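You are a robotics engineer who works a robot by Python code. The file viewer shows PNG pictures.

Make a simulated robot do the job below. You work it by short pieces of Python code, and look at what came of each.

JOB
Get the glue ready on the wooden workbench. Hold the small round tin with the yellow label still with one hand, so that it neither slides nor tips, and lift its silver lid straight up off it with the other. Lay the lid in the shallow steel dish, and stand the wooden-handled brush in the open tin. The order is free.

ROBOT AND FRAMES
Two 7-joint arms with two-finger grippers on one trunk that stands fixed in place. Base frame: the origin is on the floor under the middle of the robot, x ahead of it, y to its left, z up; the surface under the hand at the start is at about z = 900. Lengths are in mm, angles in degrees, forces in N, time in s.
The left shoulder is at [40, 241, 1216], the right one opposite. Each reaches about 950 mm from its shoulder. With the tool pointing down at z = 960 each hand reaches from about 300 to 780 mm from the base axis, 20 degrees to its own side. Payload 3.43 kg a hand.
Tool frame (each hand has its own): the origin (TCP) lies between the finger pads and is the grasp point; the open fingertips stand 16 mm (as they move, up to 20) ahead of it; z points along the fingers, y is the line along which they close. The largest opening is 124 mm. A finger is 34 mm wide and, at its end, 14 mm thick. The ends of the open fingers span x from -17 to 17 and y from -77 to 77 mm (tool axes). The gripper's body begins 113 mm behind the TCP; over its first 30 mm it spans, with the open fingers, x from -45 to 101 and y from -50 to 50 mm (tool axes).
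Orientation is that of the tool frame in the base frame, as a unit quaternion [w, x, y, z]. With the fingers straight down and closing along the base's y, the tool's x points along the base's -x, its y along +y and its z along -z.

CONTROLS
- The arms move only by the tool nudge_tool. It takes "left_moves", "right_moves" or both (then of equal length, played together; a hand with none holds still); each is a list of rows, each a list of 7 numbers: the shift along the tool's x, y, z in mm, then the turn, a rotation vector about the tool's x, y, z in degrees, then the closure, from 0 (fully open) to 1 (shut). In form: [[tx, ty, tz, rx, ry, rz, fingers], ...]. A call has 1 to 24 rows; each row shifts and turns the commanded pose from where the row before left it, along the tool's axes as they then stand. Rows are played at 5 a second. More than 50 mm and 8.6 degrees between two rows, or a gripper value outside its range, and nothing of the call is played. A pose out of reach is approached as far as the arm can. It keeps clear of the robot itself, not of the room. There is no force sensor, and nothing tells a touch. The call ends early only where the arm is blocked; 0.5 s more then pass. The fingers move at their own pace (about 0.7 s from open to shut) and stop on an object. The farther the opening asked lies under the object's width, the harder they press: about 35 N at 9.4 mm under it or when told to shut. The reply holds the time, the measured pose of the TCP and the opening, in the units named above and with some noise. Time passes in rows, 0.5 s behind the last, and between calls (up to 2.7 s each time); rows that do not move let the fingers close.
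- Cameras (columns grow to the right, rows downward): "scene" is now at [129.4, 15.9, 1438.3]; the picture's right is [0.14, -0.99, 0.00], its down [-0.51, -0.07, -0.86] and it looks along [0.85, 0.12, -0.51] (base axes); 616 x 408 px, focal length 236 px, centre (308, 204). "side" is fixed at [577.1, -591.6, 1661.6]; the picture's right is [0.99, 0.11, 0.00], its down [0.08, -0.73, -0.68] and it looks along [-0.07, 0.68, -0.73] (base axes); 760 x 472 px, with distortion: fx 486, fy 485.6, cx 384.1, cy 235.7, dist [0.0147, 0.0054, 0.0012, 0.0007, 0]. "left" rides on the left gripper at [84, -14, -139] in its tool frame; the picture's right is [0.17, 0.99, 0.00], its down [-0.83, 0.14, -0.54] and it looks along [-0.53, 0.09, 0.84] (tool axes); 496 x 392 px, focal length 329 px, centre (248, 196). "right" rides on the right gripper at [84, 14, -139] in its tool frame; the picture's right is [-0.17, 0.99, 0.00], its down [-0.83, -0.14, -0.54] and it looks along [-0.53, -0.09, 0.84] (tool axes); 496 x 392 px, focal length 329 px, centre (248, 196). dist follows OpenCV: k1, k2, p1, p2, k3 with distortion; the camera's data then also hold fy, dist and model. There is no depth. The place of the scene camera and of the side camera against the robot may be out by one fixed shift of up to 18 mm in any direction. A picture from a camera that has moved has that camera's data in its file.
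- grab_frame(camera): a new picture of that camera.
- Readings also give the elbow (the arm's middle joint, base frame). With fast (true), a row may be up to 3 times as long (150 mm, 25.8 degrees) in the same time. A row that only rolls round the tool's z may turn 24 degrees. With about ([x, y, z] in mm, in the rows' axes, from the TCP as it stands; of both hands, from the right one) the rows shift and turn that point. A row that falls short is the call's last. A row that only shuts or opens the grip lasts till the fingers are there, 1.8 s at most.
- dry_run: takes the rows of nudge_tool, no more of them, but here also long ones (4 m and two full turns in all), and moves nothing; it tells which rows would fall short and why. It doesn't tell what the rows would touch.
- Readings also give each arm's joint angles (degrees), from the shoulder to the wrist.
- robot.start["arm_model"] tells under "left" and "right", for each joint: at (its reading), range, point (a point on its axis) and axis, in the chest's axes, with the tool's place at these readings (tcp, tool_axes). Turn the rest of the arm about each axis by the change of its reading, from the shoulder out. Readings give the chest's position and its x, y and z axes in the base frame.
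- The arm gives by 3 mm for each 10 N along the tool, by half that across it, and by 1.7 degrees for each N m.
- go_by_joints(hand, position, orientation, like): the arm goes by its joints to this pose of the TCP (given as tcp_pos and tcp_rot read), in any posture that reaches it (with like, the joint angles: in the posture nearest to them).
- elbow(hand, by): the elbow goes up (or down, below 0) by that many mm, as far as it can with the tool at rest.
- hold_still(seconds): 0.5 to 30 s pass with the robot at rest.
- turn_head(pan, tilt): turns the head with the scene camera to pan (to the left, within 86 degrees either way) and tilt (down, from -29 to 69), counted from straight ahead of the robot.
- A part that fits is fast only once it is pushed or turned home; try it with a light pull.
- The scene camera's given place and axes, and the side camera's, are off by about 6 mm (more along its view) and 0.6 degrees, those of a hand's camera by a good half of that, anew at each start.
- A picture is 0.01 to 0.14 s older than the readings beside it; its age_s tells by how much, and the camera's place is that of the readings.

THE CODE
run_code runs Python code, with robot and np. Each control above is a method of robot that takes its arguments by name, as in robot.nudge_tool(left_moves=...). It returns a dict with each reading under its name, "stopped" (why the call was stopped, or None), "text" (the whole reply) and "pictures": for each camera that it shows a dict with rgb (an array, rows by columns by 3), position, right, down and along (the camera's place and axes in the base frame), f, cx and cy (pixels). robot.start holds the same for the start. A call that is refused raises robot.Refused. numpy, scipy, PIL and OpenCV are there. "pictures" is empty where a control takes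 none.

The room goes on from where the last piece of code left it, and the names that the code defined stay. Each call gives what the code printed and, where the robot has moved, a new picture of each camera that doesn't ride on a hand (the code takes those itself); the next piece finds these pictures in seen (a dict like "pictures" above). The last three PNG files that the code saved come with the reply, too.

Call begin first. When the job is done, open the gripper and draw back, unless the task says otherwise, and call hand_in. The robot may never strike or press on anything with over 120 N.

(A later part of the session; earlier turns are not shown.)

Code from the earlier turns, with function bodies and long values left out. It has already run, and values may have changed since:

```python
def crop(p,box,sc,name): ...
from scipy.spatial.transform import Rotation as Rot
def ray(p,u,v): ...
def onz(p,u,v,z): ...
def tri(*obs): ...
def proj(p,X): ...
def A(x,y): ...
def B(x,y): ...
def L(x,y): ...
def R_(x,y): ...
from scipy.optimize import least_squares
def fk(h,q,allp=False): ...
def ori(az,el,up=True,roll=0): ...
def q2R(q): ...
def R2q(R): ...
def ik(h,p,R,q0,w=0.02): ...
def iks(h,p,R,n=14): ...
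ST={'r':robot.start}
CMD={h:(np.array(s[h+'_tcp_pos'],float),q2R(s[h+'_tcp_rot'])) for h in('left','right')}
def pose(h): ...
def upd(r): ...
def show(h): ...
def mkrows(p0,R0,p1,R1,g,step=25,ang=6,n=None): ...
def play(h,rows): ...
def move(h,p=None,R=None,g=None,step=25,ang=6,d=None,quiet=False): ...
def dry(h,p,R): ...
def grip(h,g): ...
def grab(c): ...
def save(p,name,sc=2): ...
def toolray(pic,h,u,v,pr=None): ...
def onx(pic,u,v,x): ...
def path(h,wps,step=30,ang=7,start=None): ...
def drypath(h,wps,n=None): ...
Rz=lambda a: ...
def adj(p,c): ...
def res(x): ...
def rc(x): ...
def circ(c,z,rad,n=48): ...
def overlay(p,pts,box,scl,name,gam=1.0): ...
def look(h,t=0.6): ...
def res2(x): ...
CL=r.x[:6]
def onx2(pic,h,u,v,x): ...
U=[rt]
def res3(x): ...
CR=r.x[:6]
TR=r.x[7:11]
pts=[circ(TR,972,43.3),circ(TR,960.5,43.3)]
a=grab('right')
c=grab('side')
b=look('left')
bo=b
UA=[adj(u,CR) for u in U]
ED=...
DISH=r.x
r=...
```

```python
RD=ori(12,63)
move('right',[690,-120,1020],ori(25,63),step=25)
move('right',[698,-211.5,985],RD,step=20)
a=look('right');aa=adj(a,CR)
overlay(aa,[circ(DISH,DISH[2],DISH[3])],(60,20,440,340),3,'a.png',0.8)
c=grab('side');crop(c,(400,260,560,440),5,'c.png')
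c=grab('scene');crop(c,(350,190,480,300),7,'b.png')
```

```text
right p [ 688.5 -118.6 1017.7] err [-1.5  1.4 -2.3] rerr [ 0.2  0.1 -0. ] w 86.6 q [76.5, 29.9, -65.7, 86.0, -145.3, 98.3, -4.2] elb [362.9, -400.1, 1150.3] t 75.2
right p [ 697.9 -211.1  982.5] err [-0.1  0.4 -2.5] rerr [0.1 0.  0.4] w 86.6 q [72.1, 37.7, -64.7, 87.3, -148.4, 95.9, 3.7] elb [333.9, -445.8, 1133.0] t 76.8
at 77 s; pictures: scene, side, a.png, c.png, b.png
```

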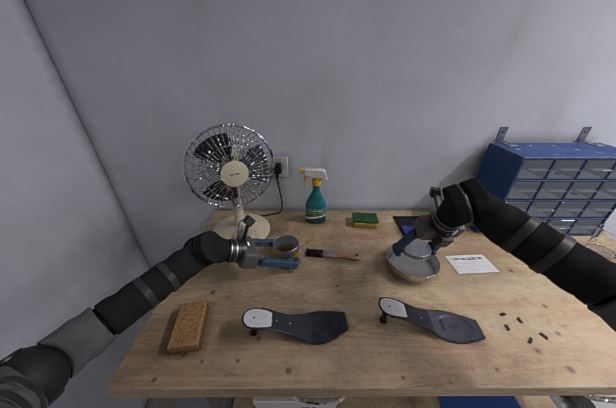

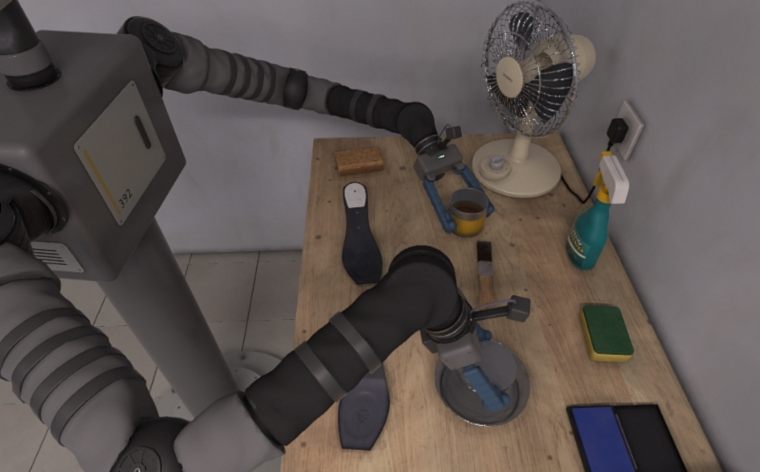

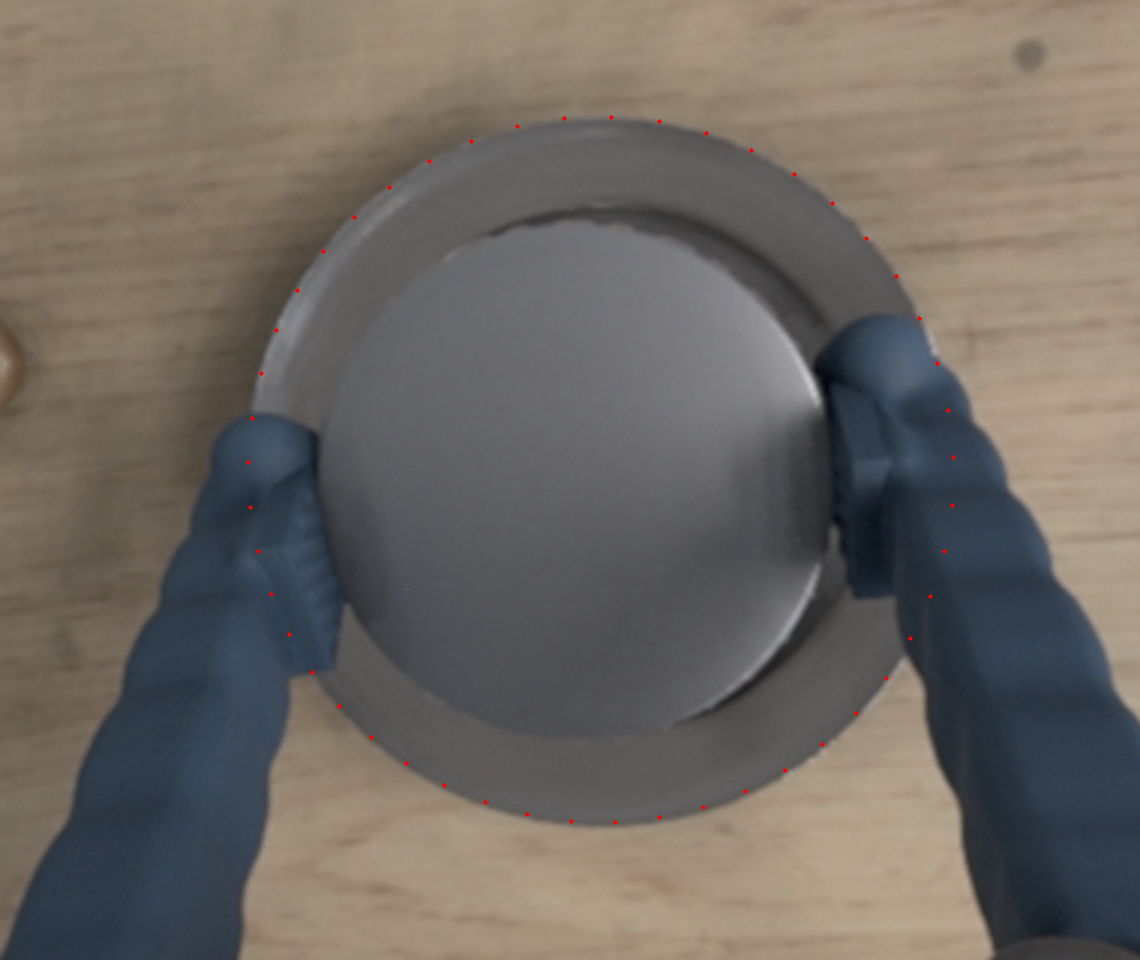

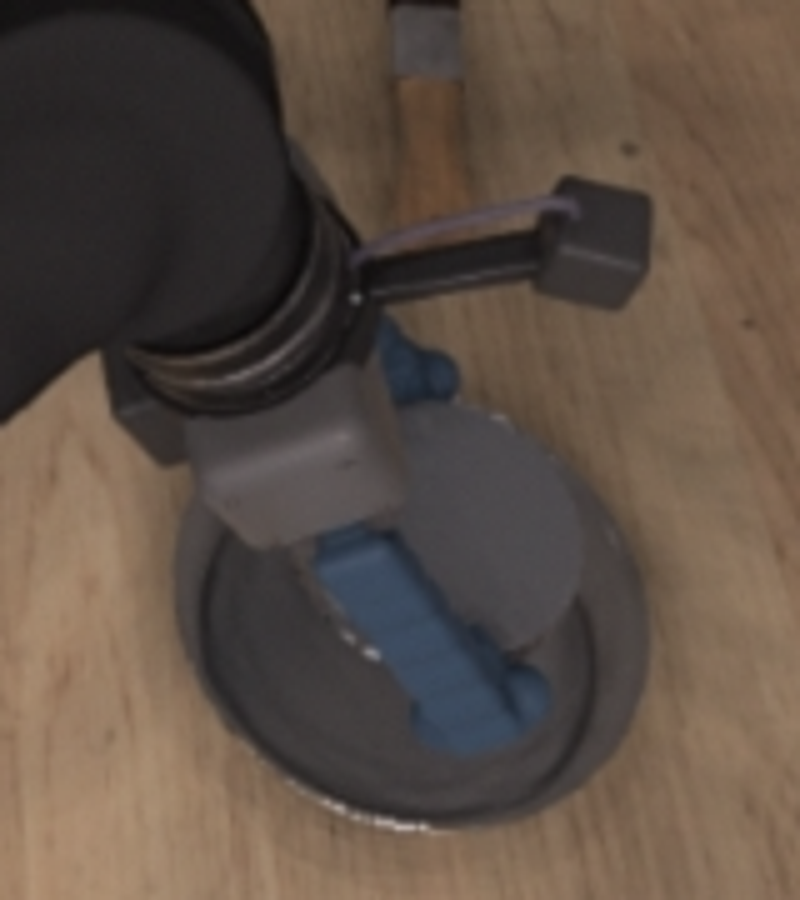

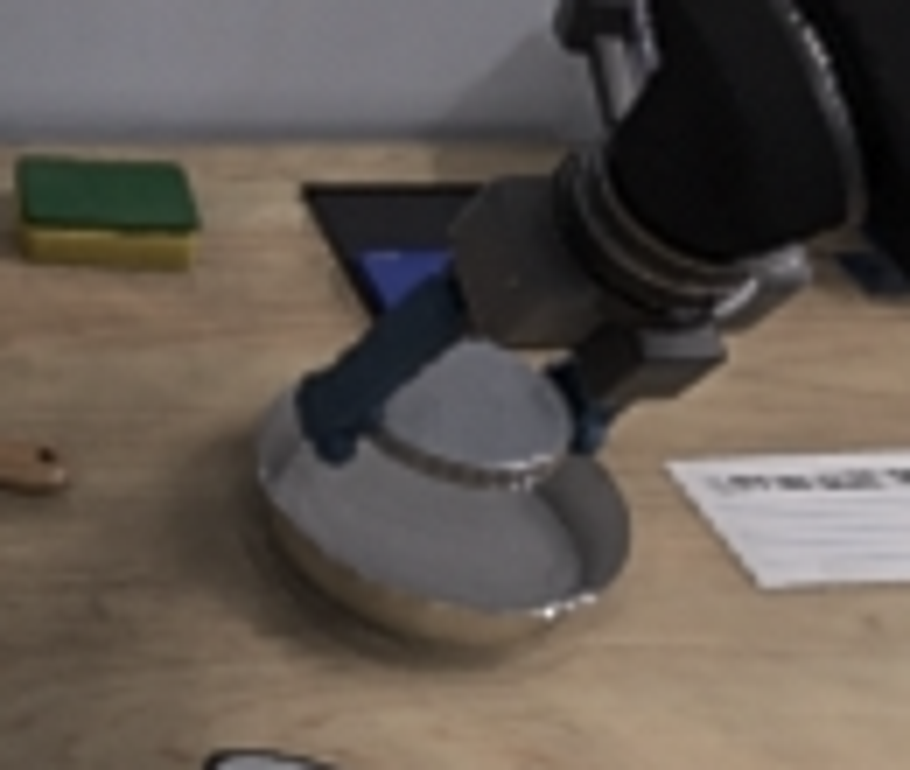

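```python
RD=ori(12,73)
move('right',[699,-211.5,950],RD,step=10,ang=3)
move('right',[699,-211.5,932],RD,step=6)
a0=look('right')
for i in range(6):
    move('right',d=[0,0,-2],quiet=True);upd(robot.hold_still(seconds=0.5))
    pr,_=pose('right');e=pr-CMD['right'][0];print(pr,e,ST['r']['right_gripper_width'])
    if e[2]>0.4:break
a=grab('right');aa=adj(a,CR)
overlay(adj(a0,CR),[circ(DISH,DISH[2],DISH[3])],(40,0,460,360),2,'b.png',0.8)
overlay(aa,[circ(DISH,DISH[2],DISH[3])],(40,0,460,360),2,'a.png',0.8)
c=grab('side');crop(c,(410,300,560,440),6,'c.png')
```

```text
right p [ 698.5 -211.2  949.3] err [-0.5  0.3 -0.7] rerr [0.2 0.  0.4] w 86.6 q [74.6, 32.8, -68.8, 76.0, -144.4, 100.7, -3.4] elb [353.5, -418.0, 1142.0] t 78.7
right p [ 697.6 -210.7  935.2] err [-1.4  0.8  3.2] rerr [-0.  -0.1  0.5] w 86.6 q [73.4, 32.5, -69.0, 75.7, -144.8, 99.4, -2.8] elb [354.5, -413.0, 1132.6] t 79.7
[ 697.5 -210.7  935.1] [-1.5  0.8  5.1] 86.6
at 81 s; pictures: scene, side, b.png, a.png, c.png
```

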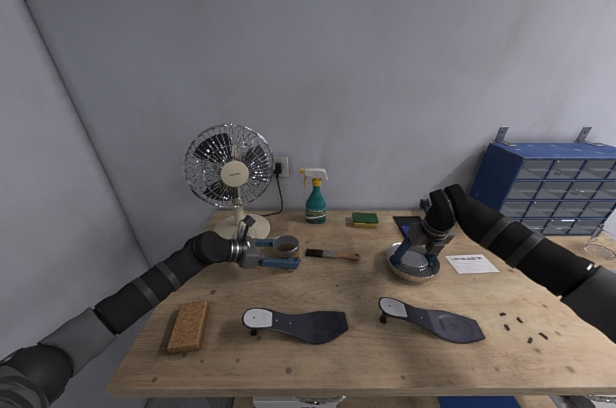

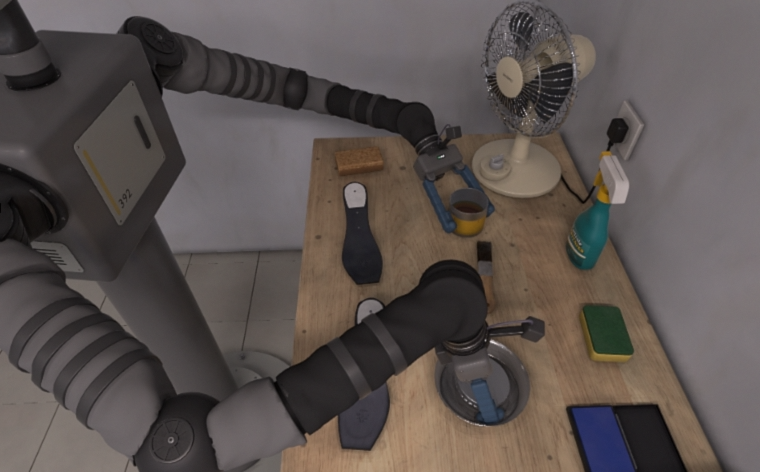

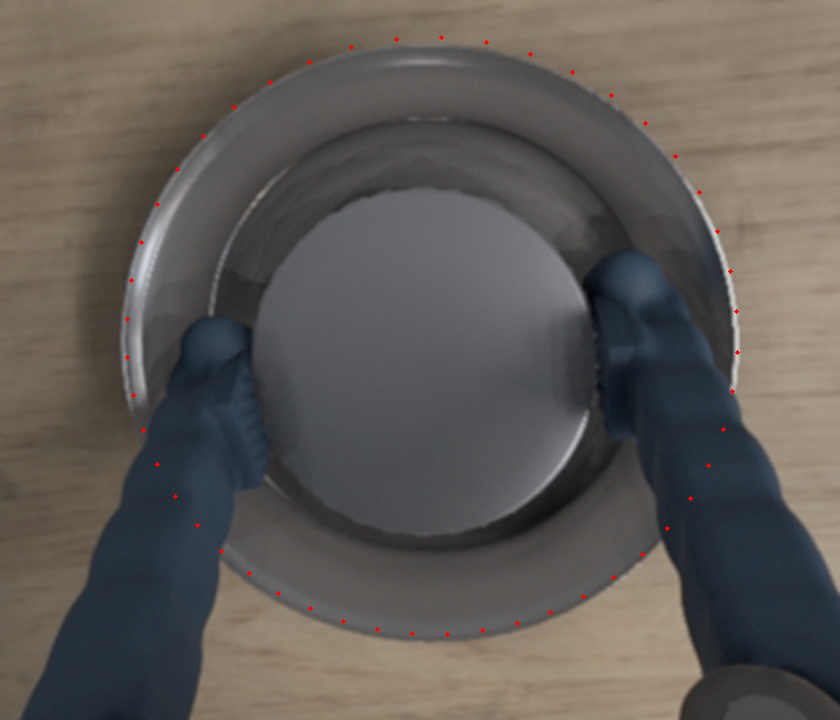

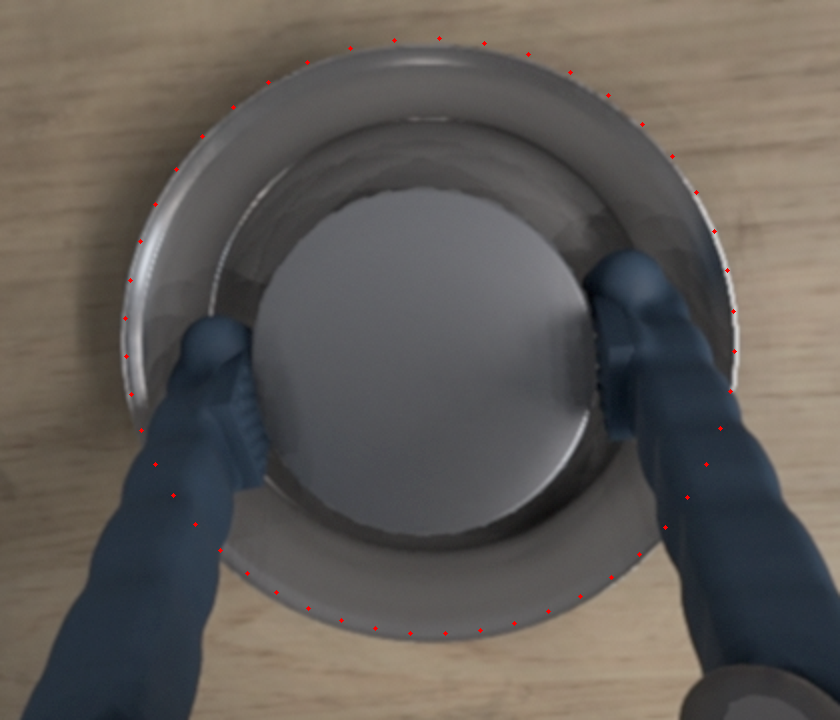

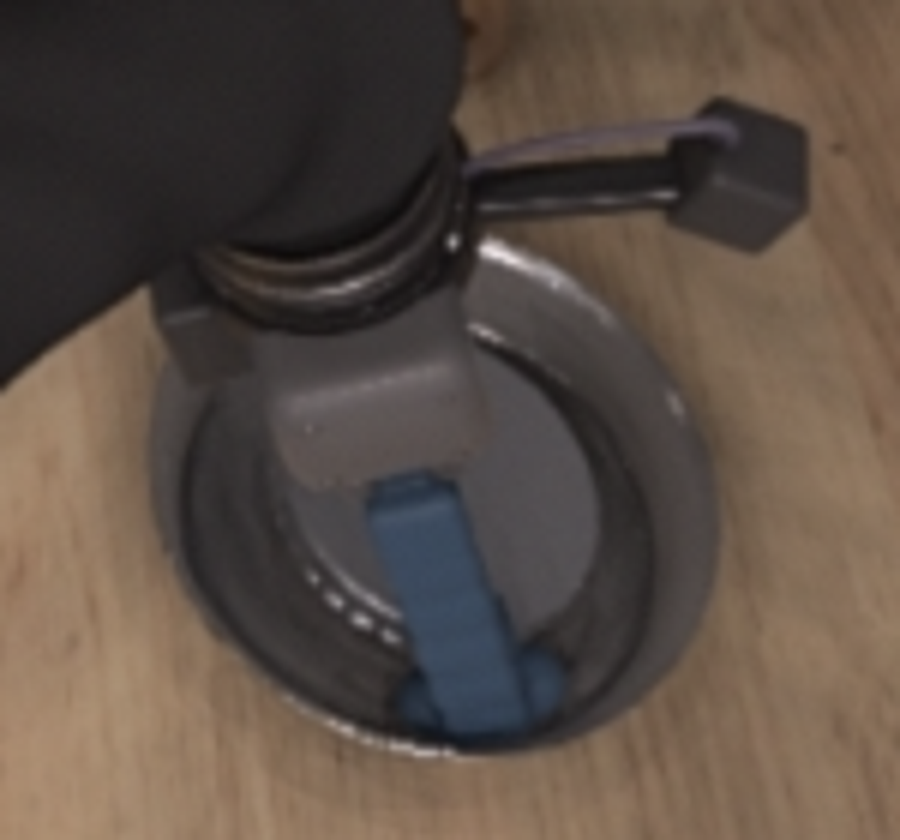

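```python
move('right',d=[0,0,5.5])
obs=[(UA[2],u/2,v/2) for u,v in [(521,190),(786,185),(655,56),(655,321)]]+[(aa,40+u/2,v/2) for u,v in [(430,119),(432,549),(210,320),(270,187),(600,195),(560,507)]]+[(UA[1],100+u/5,160+v/5) for u,v in [(430,497),(560,467),(300,474)]]
r=least_squares(lambda x:[np.hypot(*(onz(c,u,v,x[2])[:2]-x[:2]))-x[3] for c,u,v in obs],[700,-210,905,62]);print(r.x,r.fun)
for z in (902,906,910,915):
    r=least_squares(lambda x:[np.hypot(*(onz(c,u,v,z)[:2]-x[:2]))-x[2] for c,u,v in obs],[700,-210,62]);print(z,r.x,r.fun)
c=grab('scene');crop(c,(370,220,460,295),10,'b.png')
```

```text
right p [ 697.6 -210.7  935.2] err [-1.4  0.8 -0.3] rerr [0.  0.  0.3] w 86.6 q [73.4, 32.7, -69.1, 75.9, -144.8, 99.3, -2.7] elb [353.0, -414.1, 1135.6] t 81.6
[ 697.9 -211.   912.2   62.6] [-0.   0.4 -1.2  0.7 -0.2 -0.4  0.3 -0.2  0.4 -0.7  0.3  0.7 -0.1]
902 [ 699.8 -212.2   66.7] [-2.1 -1.8 -2.9 -1.8 -4.8  3.   0.9 -2.6 -4.1  0.9  5.9  4.2  5.2]
906 [ 699.1 -211.7   65.1] [-1.3 -0.9 -2.2 -0.8 -3.   1.7  0.6 -1.7 -2.3  0.2  3.8  2.8  3.2]
910 [ 698.3 -211.3   63.5] [-0.5 -0.1 -1.6  0.2 -1.2  0.3  0.4 -0.7 -0.6 -0.4  1.6  1.4  1.1]
915 [ 697.5 -210.7   61.6] [ 0.5  1.  -0.8  1.4  1.1 -1.4  0.2  0.5  1.6 -1.1 -1.2 -0.2 -1.5]
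at 82 s; pictures: scene, side, b.png
```

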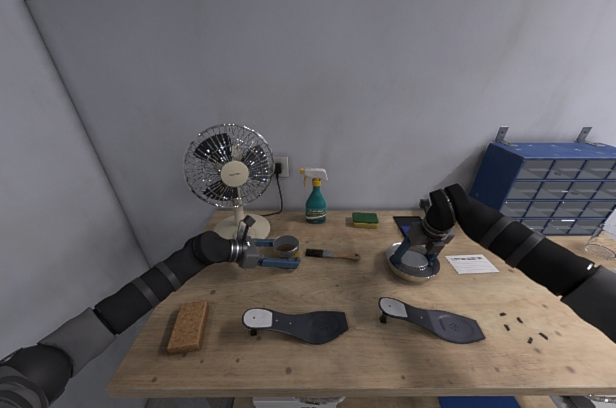

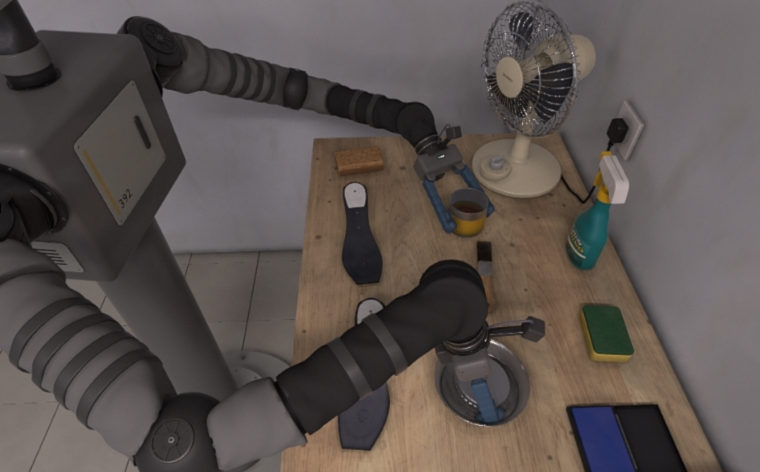

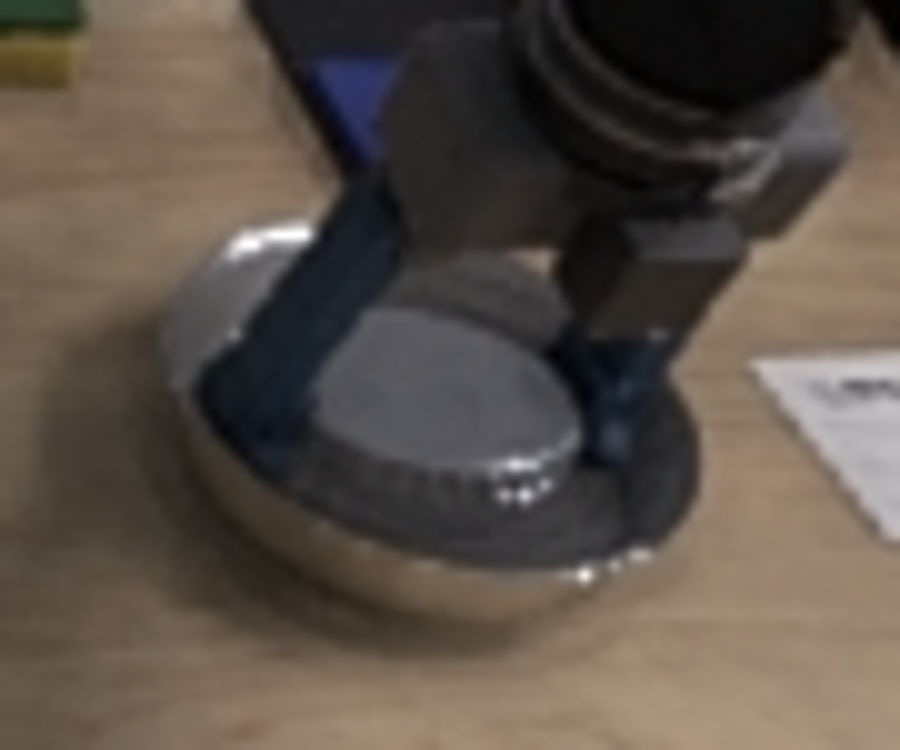

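```python
move('right',d=[0,0,1.0])
for w in (84,88,92):grip('right',1-w/124)
a=look('right');save(a,'a.png')
move('right',d=np.array([0,0,20.]),step=7)
move('right',d=np.array([-5,0,60.]),step=20)
a=look('right');save(a,'b.png')
c=grab('scene');crop(c,(370,220,460,295),10,'c.png')
```

```text
right p [ 697.6 -210.7  935.3] err [-1.4  0.8 -1.2] rerr [0.  0.  0.3] w 86.6 q [73.4, 32.7, -69.1, 75.9, -144.8, 99.3, -2.7] elb [353.0, -414.1, 1135.6] t 82.0
right p [ 698.  -210.5  935.3] err [-1.   1.  -1.2] rerr [-0.1 -0.   0.3] w 86.9 q [73.5, 32.5, -69.2, 75.7, -144.8, 99.4, -2.7] elb [353.0, -414.1, 1135.6] t 82.8
right p [ 697.7 -210.9  935.3] err [-1.3  0.6 -1.2] rerr [-0.1 -0.   0.3] w 88.0 q [73.5, 32.6, -69.2, 75.9, -144.9, 99.4, -2.7] elb [353.0, -414.1, 1135.6] t 83.8
right p [ 697.3 -210.7  935. ] err [-1.7  0.8 -1.5] rerr [-0.1 -0.   0.3] w 91.9 q [73.5, 32.6, -69.2, 76.0, -144.8, 99.4, -2.6] elb [353.0, -414.1, 1135.6] t 84.6
right p [ 698.8 -211.4  954.4] err [-0.2  0.1 -2.1] rerr [-0.1 -0.   0.3] w 91.9 q [75.4, 32.7, -69.5, 76.0, -144.3, 101.1, -3.3] elb [352.2, -415.8, 1146.0] t 86.3
right p [ 694.4 -212.5 1014.5] err [ 0.4 -1.  -2. ] rerr [-0.1 -0.   0.2] w 91.9 q [80.8, 33.3, -68.9, 77.3, -144.1, 107.9, -5.9] elb [357.3, -418.9, 1175.4] t 87.6
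at 88 s; pictures: scene, side, a.png, b.png, c.png
```

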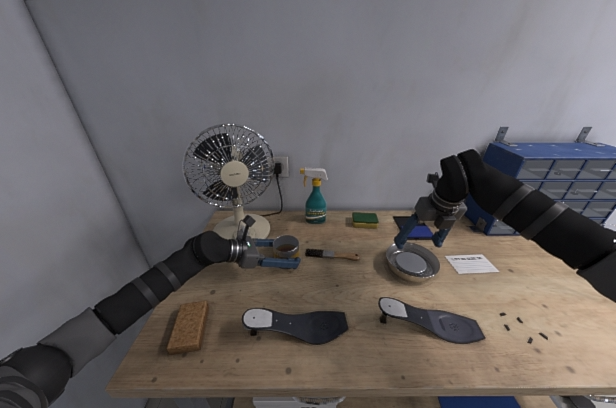

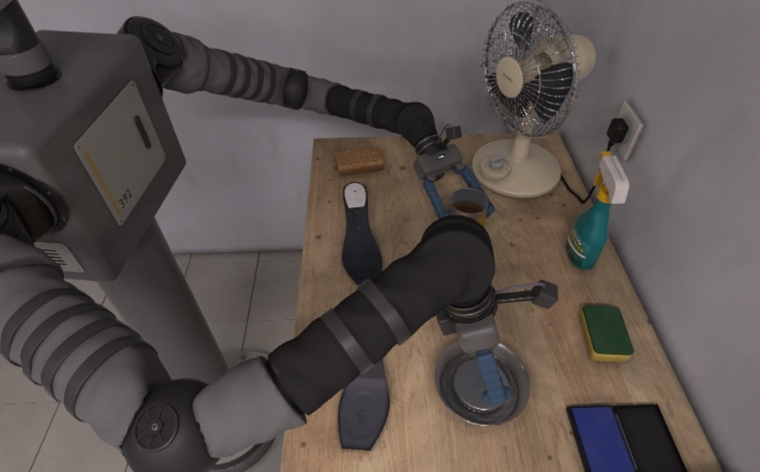

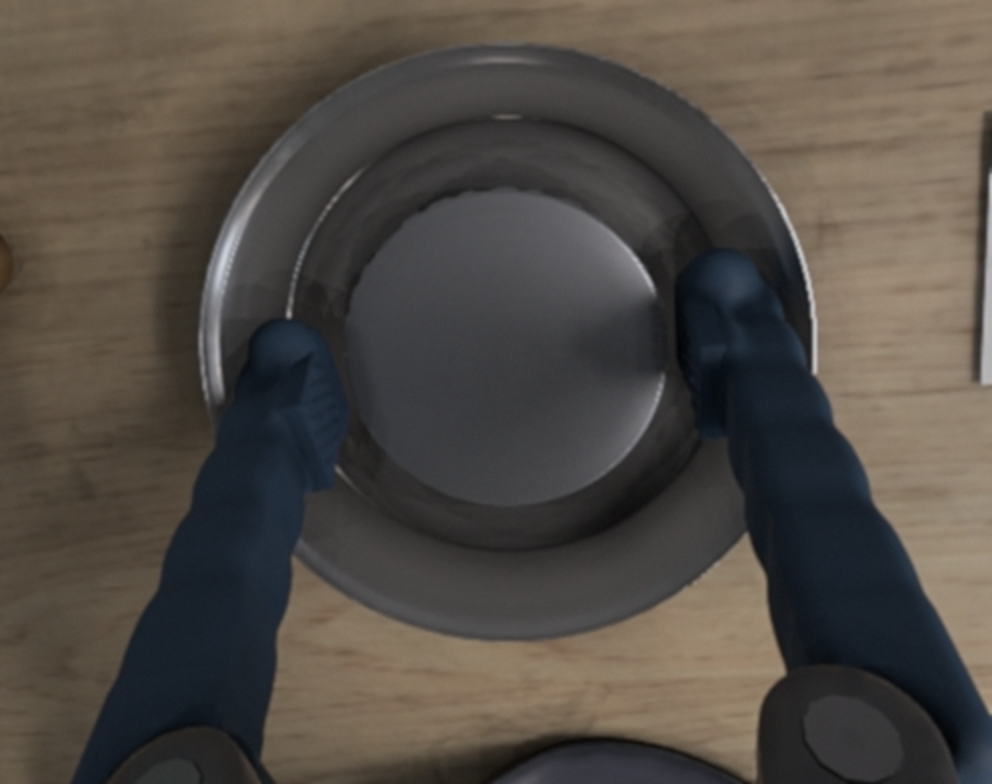

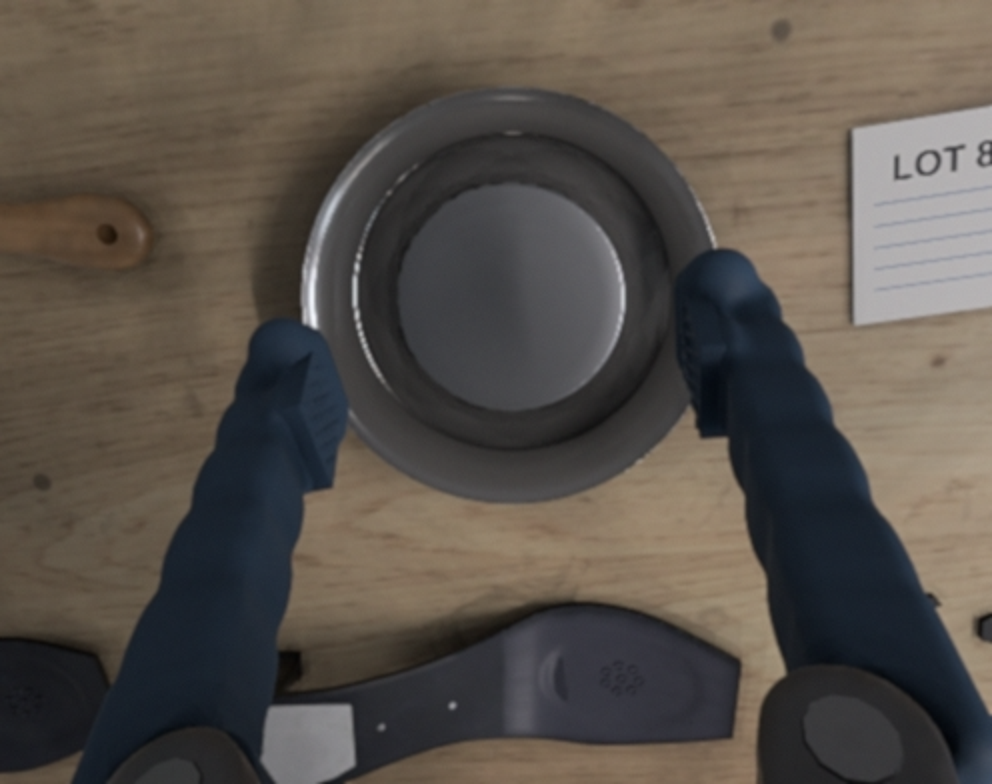

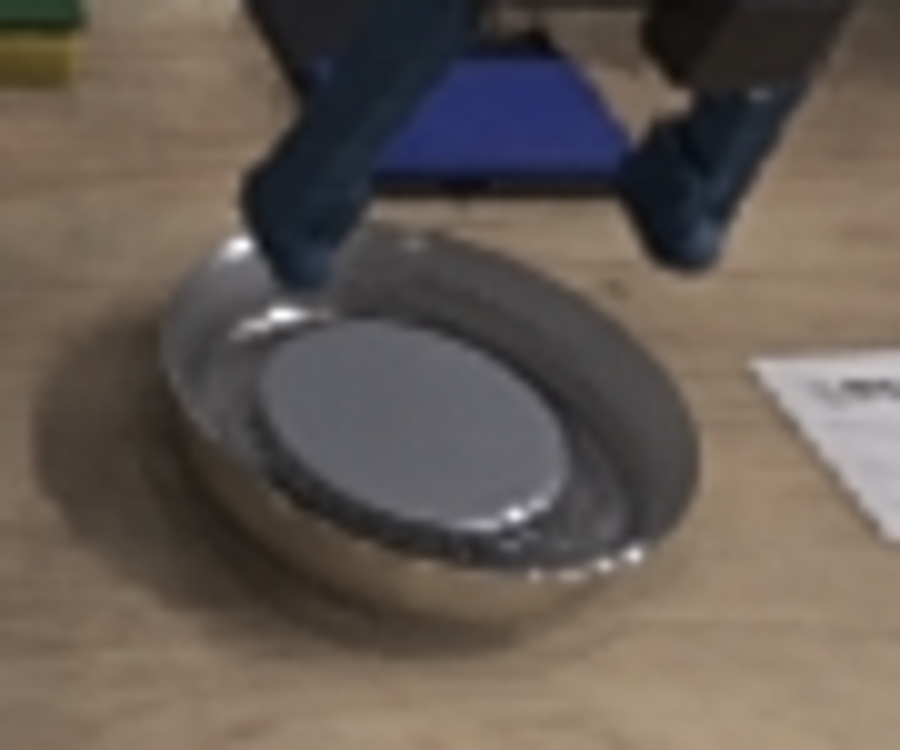

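```python
for n,u,v in [('tip',332,70),('tip',306,120),('fer0',432,118),('fer0',408,168),('fer1',497,149),('fer1',476,199),('neck',545,178),('neck',533,223),('wide',617,201),('wide',598,264),('end',653,247)]:
    print(n,onz(UA[3],u/2,v/2,907))
q0=np.array(ST['r']['right_joint angles'])
bp=np.array([714,-20,915.])
for up in (True,False):
  for el in (90,75,60,50):
    for lean in (0,8):
        Rg=Rot.from_euler('y',-lean,degrees=True).as_matrix()@ori(90,el,up)
        sol=iks('right',bp,Rg,5)
        print(up,el,lean,[np.round(q).tolist() for q,e in sol[:3]])
crop(bo,(270,0,400,100),8,'a.png')
```

```text
tip [732.6 115.5 907. ]
tip [705.2 116.7 907. ]
fer0 [732.4  59.6 907. ]
fer0 [705.7  59.6 907. ]
fer1 [732.3  24.  907. ]
fer1 [706.5  22.5 907. ]
neck [729.6  -3.2 907. ]
neck [708.   -7.6 907. ]
wide [734.4 -39.  907. ]
wide [703.9 -44.4 907. ]
end [722.2 -64.  907. ]
True 90 0 []
True 90 8 [[81.0, -1.0, -78.0, 40.0, -141.0, 101.0, -82.0], [88.0, -0.0, -99.0, 40.0, -117.0, 92.0, -77.0], [97.0, -5.0, -130.0, 40.0, -80.0, 77.0, -75.0]]
True 75 0 [[81.0, -1.0, -73.0, 27.0, -126.0, 99.0, -95.0], [84.0, -0.0, -87.0, 27.0, -111.0, 95.0, -93.0], [91.0, -2.0, -119.0, 27.0, -73.0, 86.0, -93.0]]
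True 75 8 [[75.0, 8.0, -68.0, 49.0, -136.0, 95.0, -83.0], [84.0, 9.0, -89.0, 49.0, -111.0, 83.0, -77.0], [96.0, 6.0, -120.0, 49.0, -75.0, 68.0, -76.0]]
True 60 0 [[75.0, 6.0, -64.0, 34.0, -119.0, 95.0, -97.0], [79.0, 8.0, -79.0, 34.0, -102.0, 89.0, -95.0], [88.0, 7.0, -109.0, 34.0, -68.0, 78.0, -96.0]]
True 60 8 [[70.0, 12.0, -59.0, 51.0, -126.0, 89.0, -89.0], [78.0, 15.0, -80.0, 51.0, -104.0, 77.0, -84.0], [90.0, 14.0, -109.0, 51.0, -70.0, 63.0, -85.0]]
True 50 0 [[72.0, 9.0, -58.0, 35.0, -113.0, 92.0, -101.0], [76.0, 10.0, -72.0, 35.0, -97.0, 87.0, -100.0], [84.0, 11.0, -102.0, 35.0, -64.0, 77.0, -101.0]]
True 50 8 [[66.0, 14.0, -54.0, 50.0, -118.0, 86.0, -95.0], [73.0, 17.0, -73.0, 50.0, -97.0, 75.0, -92.0], [84.0, 18.0, -101.0, 50.0, -66.0, 63.0, -94.0]]
False 90 0 []
False 90 8 [[83.0, -0.0, -84.0, 40.0, -134.0, 99.0, 100.0], [98.0, -6.0, -133.0, 40.0, -75.0, 76.0, 105.0], [68.0, -10.0, -31.0, 40.0, 161.0, 120.0, 77.0]]
False 75 0 [[92.0, -3.0, -124.0, 27.0, -69.0, 85.0, 87.0], [72.0, -11.0, -9.0, 27.0, 161.0, 116.0, 67.0], [94.0, -20.0, 144.0, 24.0, 28.0, 89.0, 65.0]]
False 75 8 [[78.0, 9.0, -76.0, 49.0, -127.0, 91.0, 99.0], [98.0, 5.0, -126.0, 49.0, -68.0, 65.0, 103.0], [61.0, -8.0, -15.0, 49.0, 161.0, 120.0, 69.0]]
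False 60 0 [[90.0, 7.0, -115.0, 34.0, -61.0, 77.0, 83.0], [66.0, -10.0, 5.0, 34.0, 161.0, 119.0, 60.0], [96.0, -18.0, 144.0, 34.0, 47.0, 87.0, 51.0]]
False 60 8 [[74.0, 14.0, -70.0, 51.0, -114.0, 83.0, 94.0], [93.0, 13.0, -117.0, 51.0, -60.0, 60.0, 93.0], [57.0, -10.0, 2.0, 51.0, 161.0, 119.0, 59.0]]
False 50 0 [[93.0, 5.0, -142.0, 35.0, -158.0, -72.0, -73.0], [93.0, 5.0, -139.0, 35.0, -161.0, -72.0, -72.0], [86.0, 10.0, -109.0, 35.0, -56.0, 75.0, 77.0]]
False 50 8 [[99.0, 9.0, -144.0, 50.0, -161.0, -54.0, -85.0], [99.0, 9.0, -144.0, 50.0, -161.0, -54.0, -85.0], [88.0, 17.0, -110.0, 50.0, -55.0, 60.0, 83.0]]
at 88 s; pictures: a.png
```

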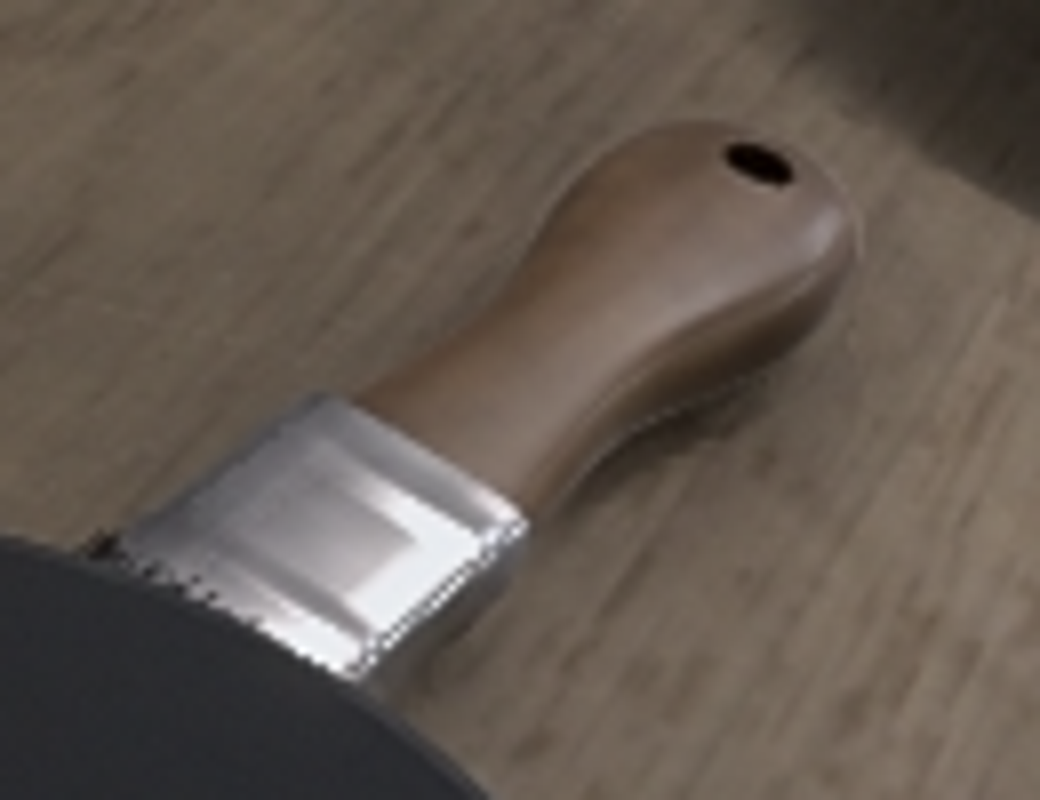

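```python
Ry=lambda a:Rot.from_euler('y',a,degrees=True).as_matrix()
RG1=Ry(-3.5)@ori(90,85,False)
drypath('right',[([680,-120,1030],ori(12,78,True,50)),([705,-45,990],RG1),([718,-40,918],RG1)])
move('right',[680,-120,1030],ori(12,78,True,50),g=1-60/124)
move('right',[705,-45,990],RG1)
a=look('right');aa=adj(a,CR)
BR=np.array([[732.6,115.5,907],[705.2,116.7,907],[732.4,59.6,907],[705.7,59.6,907],[732.3,24,907],[706.5,22.5,907],[729.6,-3,907],[708,-7.6,907],[734.4,-39,907],[703.9,-44.4,907],[720,-64,907]])
overlay(aa,[BR,[[717,-49.2,914.3]]],(0,0,496,392),2,'a.png',0.8)
```

```text
every row is in reach
right p [ 680.4 -120.2 1028.4] err [ 0.4 -0.2 -1.6] rerr [-0.2 -0.3  0. ] w 59.8 q [85.1, 21.9, -72.1, 71.6, -144.7, 115.4, 46.3] elb [390.5, -348.5, 1195.0] t 90.4
right p [702.9 -45.5 988.2] err [-2.1 -0.5 -1.8] rerr [-0.   0.1  0.2] w 59.8 q [85.1, 4.6, -72.4, 43.4, -141.1, 112.9, 90.2] elb [406.9, -241.2, 1193.8] t 92.8
at 93 s; pictures: scene, side, a.png
```

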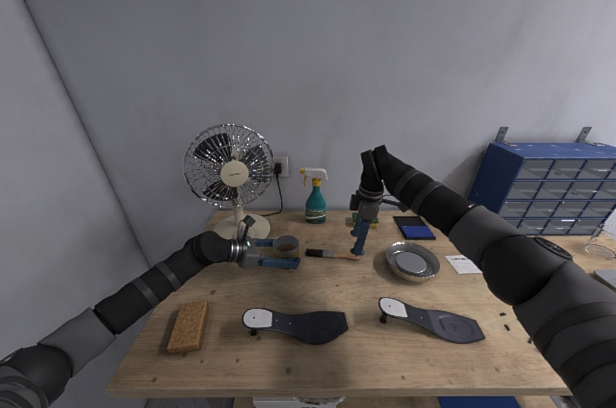

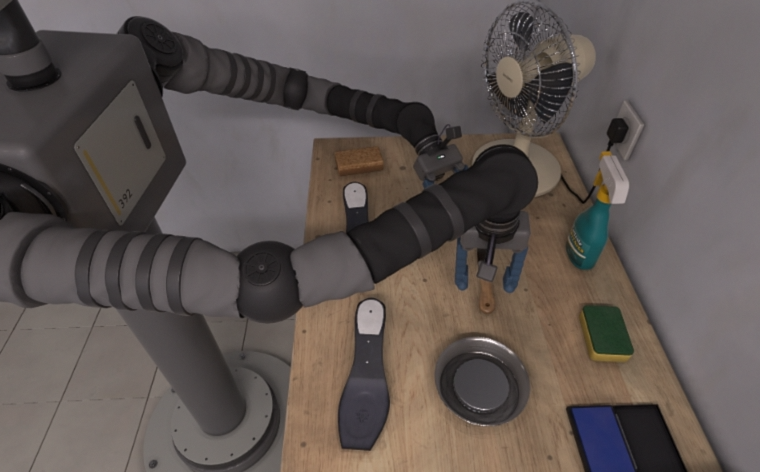

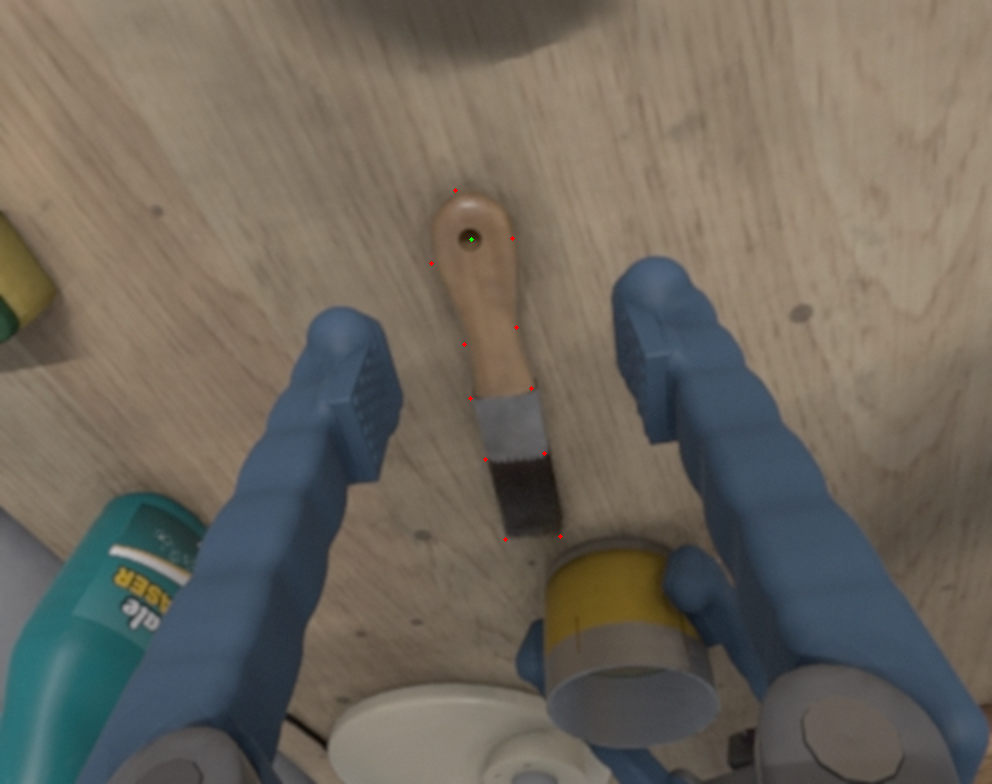

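```python
move('right',[717.5,-41,950],RG1,g=1-48/124,step=12)
move('right',[717.5,-41,927],RG1,step=8)
for i in range(3):
    move('right',d=[0,0,-2],quiet=True);upd(robot.hold_still(seconds=0.5))
    pr,_=pose('right');e=pr-CMD['right'][0];print(pr,e,ST['r']['right_gripper_width'])
    if e[2]>0.5 or pr[2]<920.5:break
a=grab('right');aa=adj(a,CR)
overlay(aa,[BR,[[717,-49.2,914.3]]],(120,80,380,300),4,'a.png',0.8)
b=grab('left');crop(b,(250,0,430,110),6,'b.png')
```

```text
right p [716.8 -40.7 947.8] err [-0.7  0.3 -2.2] rerr [-0.2 -0.   0.2] w 48.1 q [82.9, 0.1, -71.9, 33.7, -140.7, 107.3, 87.7] elb [405.3, -212.2, 1182.1] t 94.9
right p [717.7 -40.  926.8] err [ 0.2  1.  -0.2] rerr [-0.2 -0.   0.2] w 48.1 q [81.0, -0.5, -71.8, 32.5, -140.6, 104.7, 88.2] elb [403.2, -207.0, 1172.6] t 96.1
[716.8 -41.  923.1] [-0.7  0.  -1.9] 48.1
[717.1 -39.8 921.7] [-0.4  1.2 -1.3] 48.1
[717.1 -39.7 921.5] [-0.4  1.3  0.5] 47.4
at 99 s; pictures: scene, side, a.png, b.png
```

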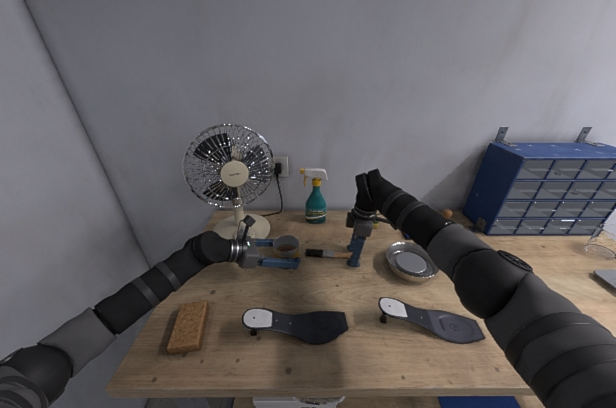

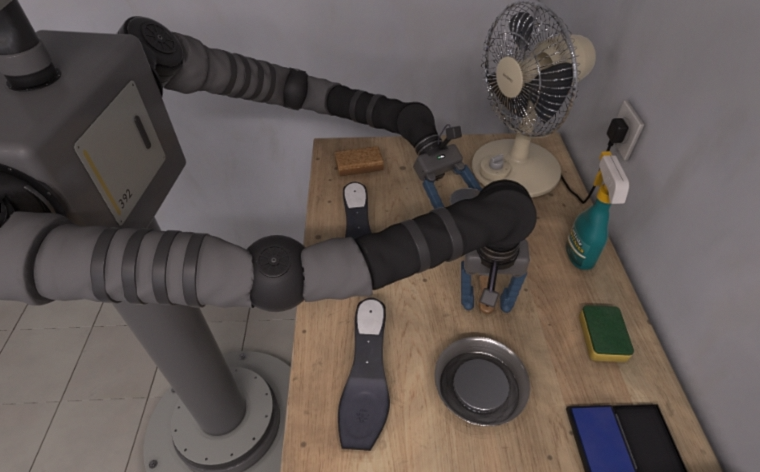

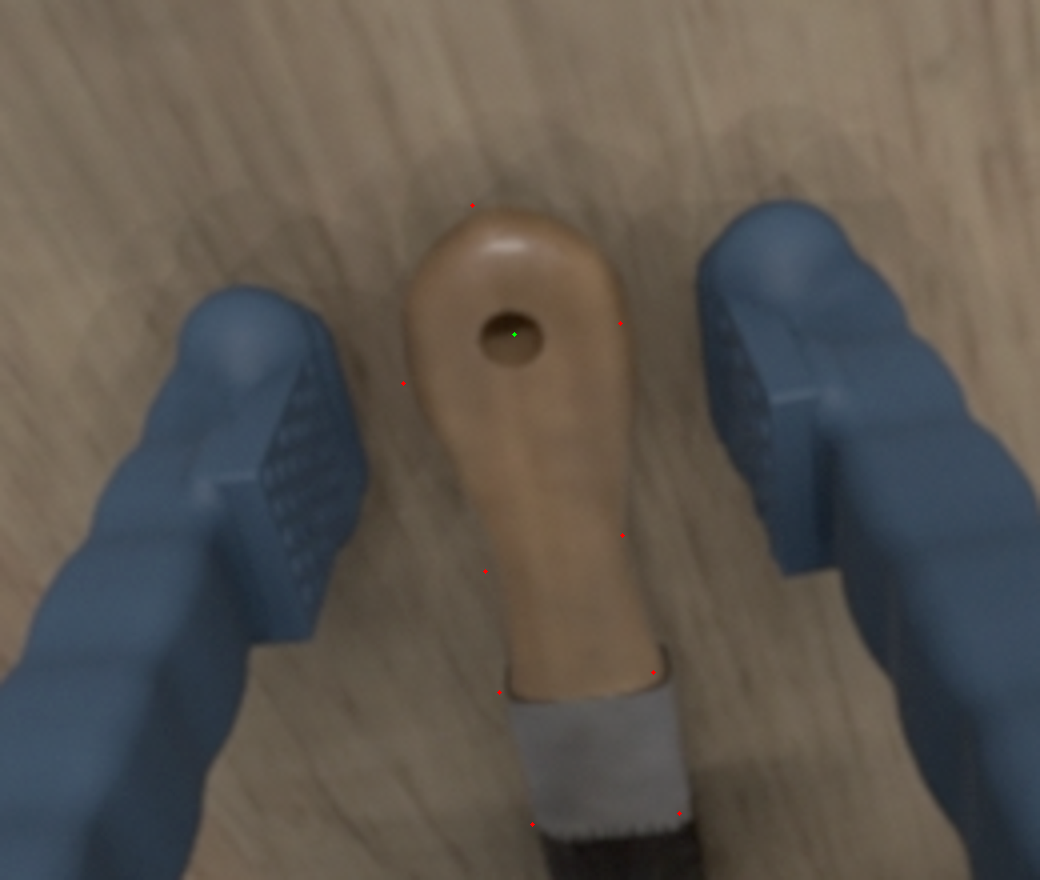

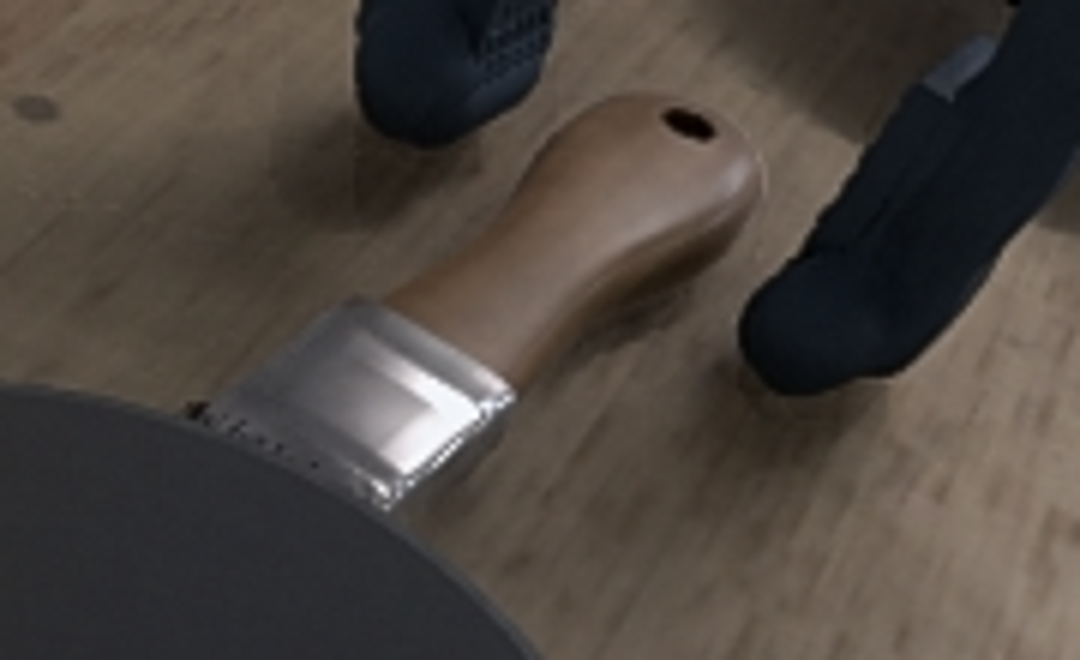

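```python
move('right',d=[0,0,1.5],quiet=True)
grip('right',1-36/124)
move('right',d=[0,0,-1.0])
grip('right',1-26/124)
a=look('right');aa=adj(a,CR)
overlay(aa,[BR,[[717,-49.2,914.3]]],(120,80,380,300),4,'a.png',0.8)
b=grab('left');crop(b,(250,0,430,110),6,'b.png')
```

```text
right p [716.3 -40.7 921.4] err [-1.2  0.3 -1.1] rerr [-0.3  0.1  0. ] w 36.1 q [80.8, -0.7, -71.9, 32.0, -140.6, 104.4, 88.1] elb [402.2, -208.0, 1166.1] t 100.8
right p [716.3 -40.6 921.3] err [-1.2  0.4 -0.2] rerr [-0.3  0.1  0.1] w 35.5 q [80.8, -0.6, -71.9, 32.2, -140.6, 104.3, 88.2] elb [402.2, -207.0, 1164.7] t 101.2
right p [716.  -40.5 920.9] err [-1.5  0.5 -0.6] rerr [-0.3  0.1  0.1] w 30.0 q [80.7, -0.6, -71.9, 32.3, -140.6, 104.3, 88.3] elb [402.2, -207.9, 1164.3] t 102.2
at 103 s; pictures: scene, side, a.png, b.png
```

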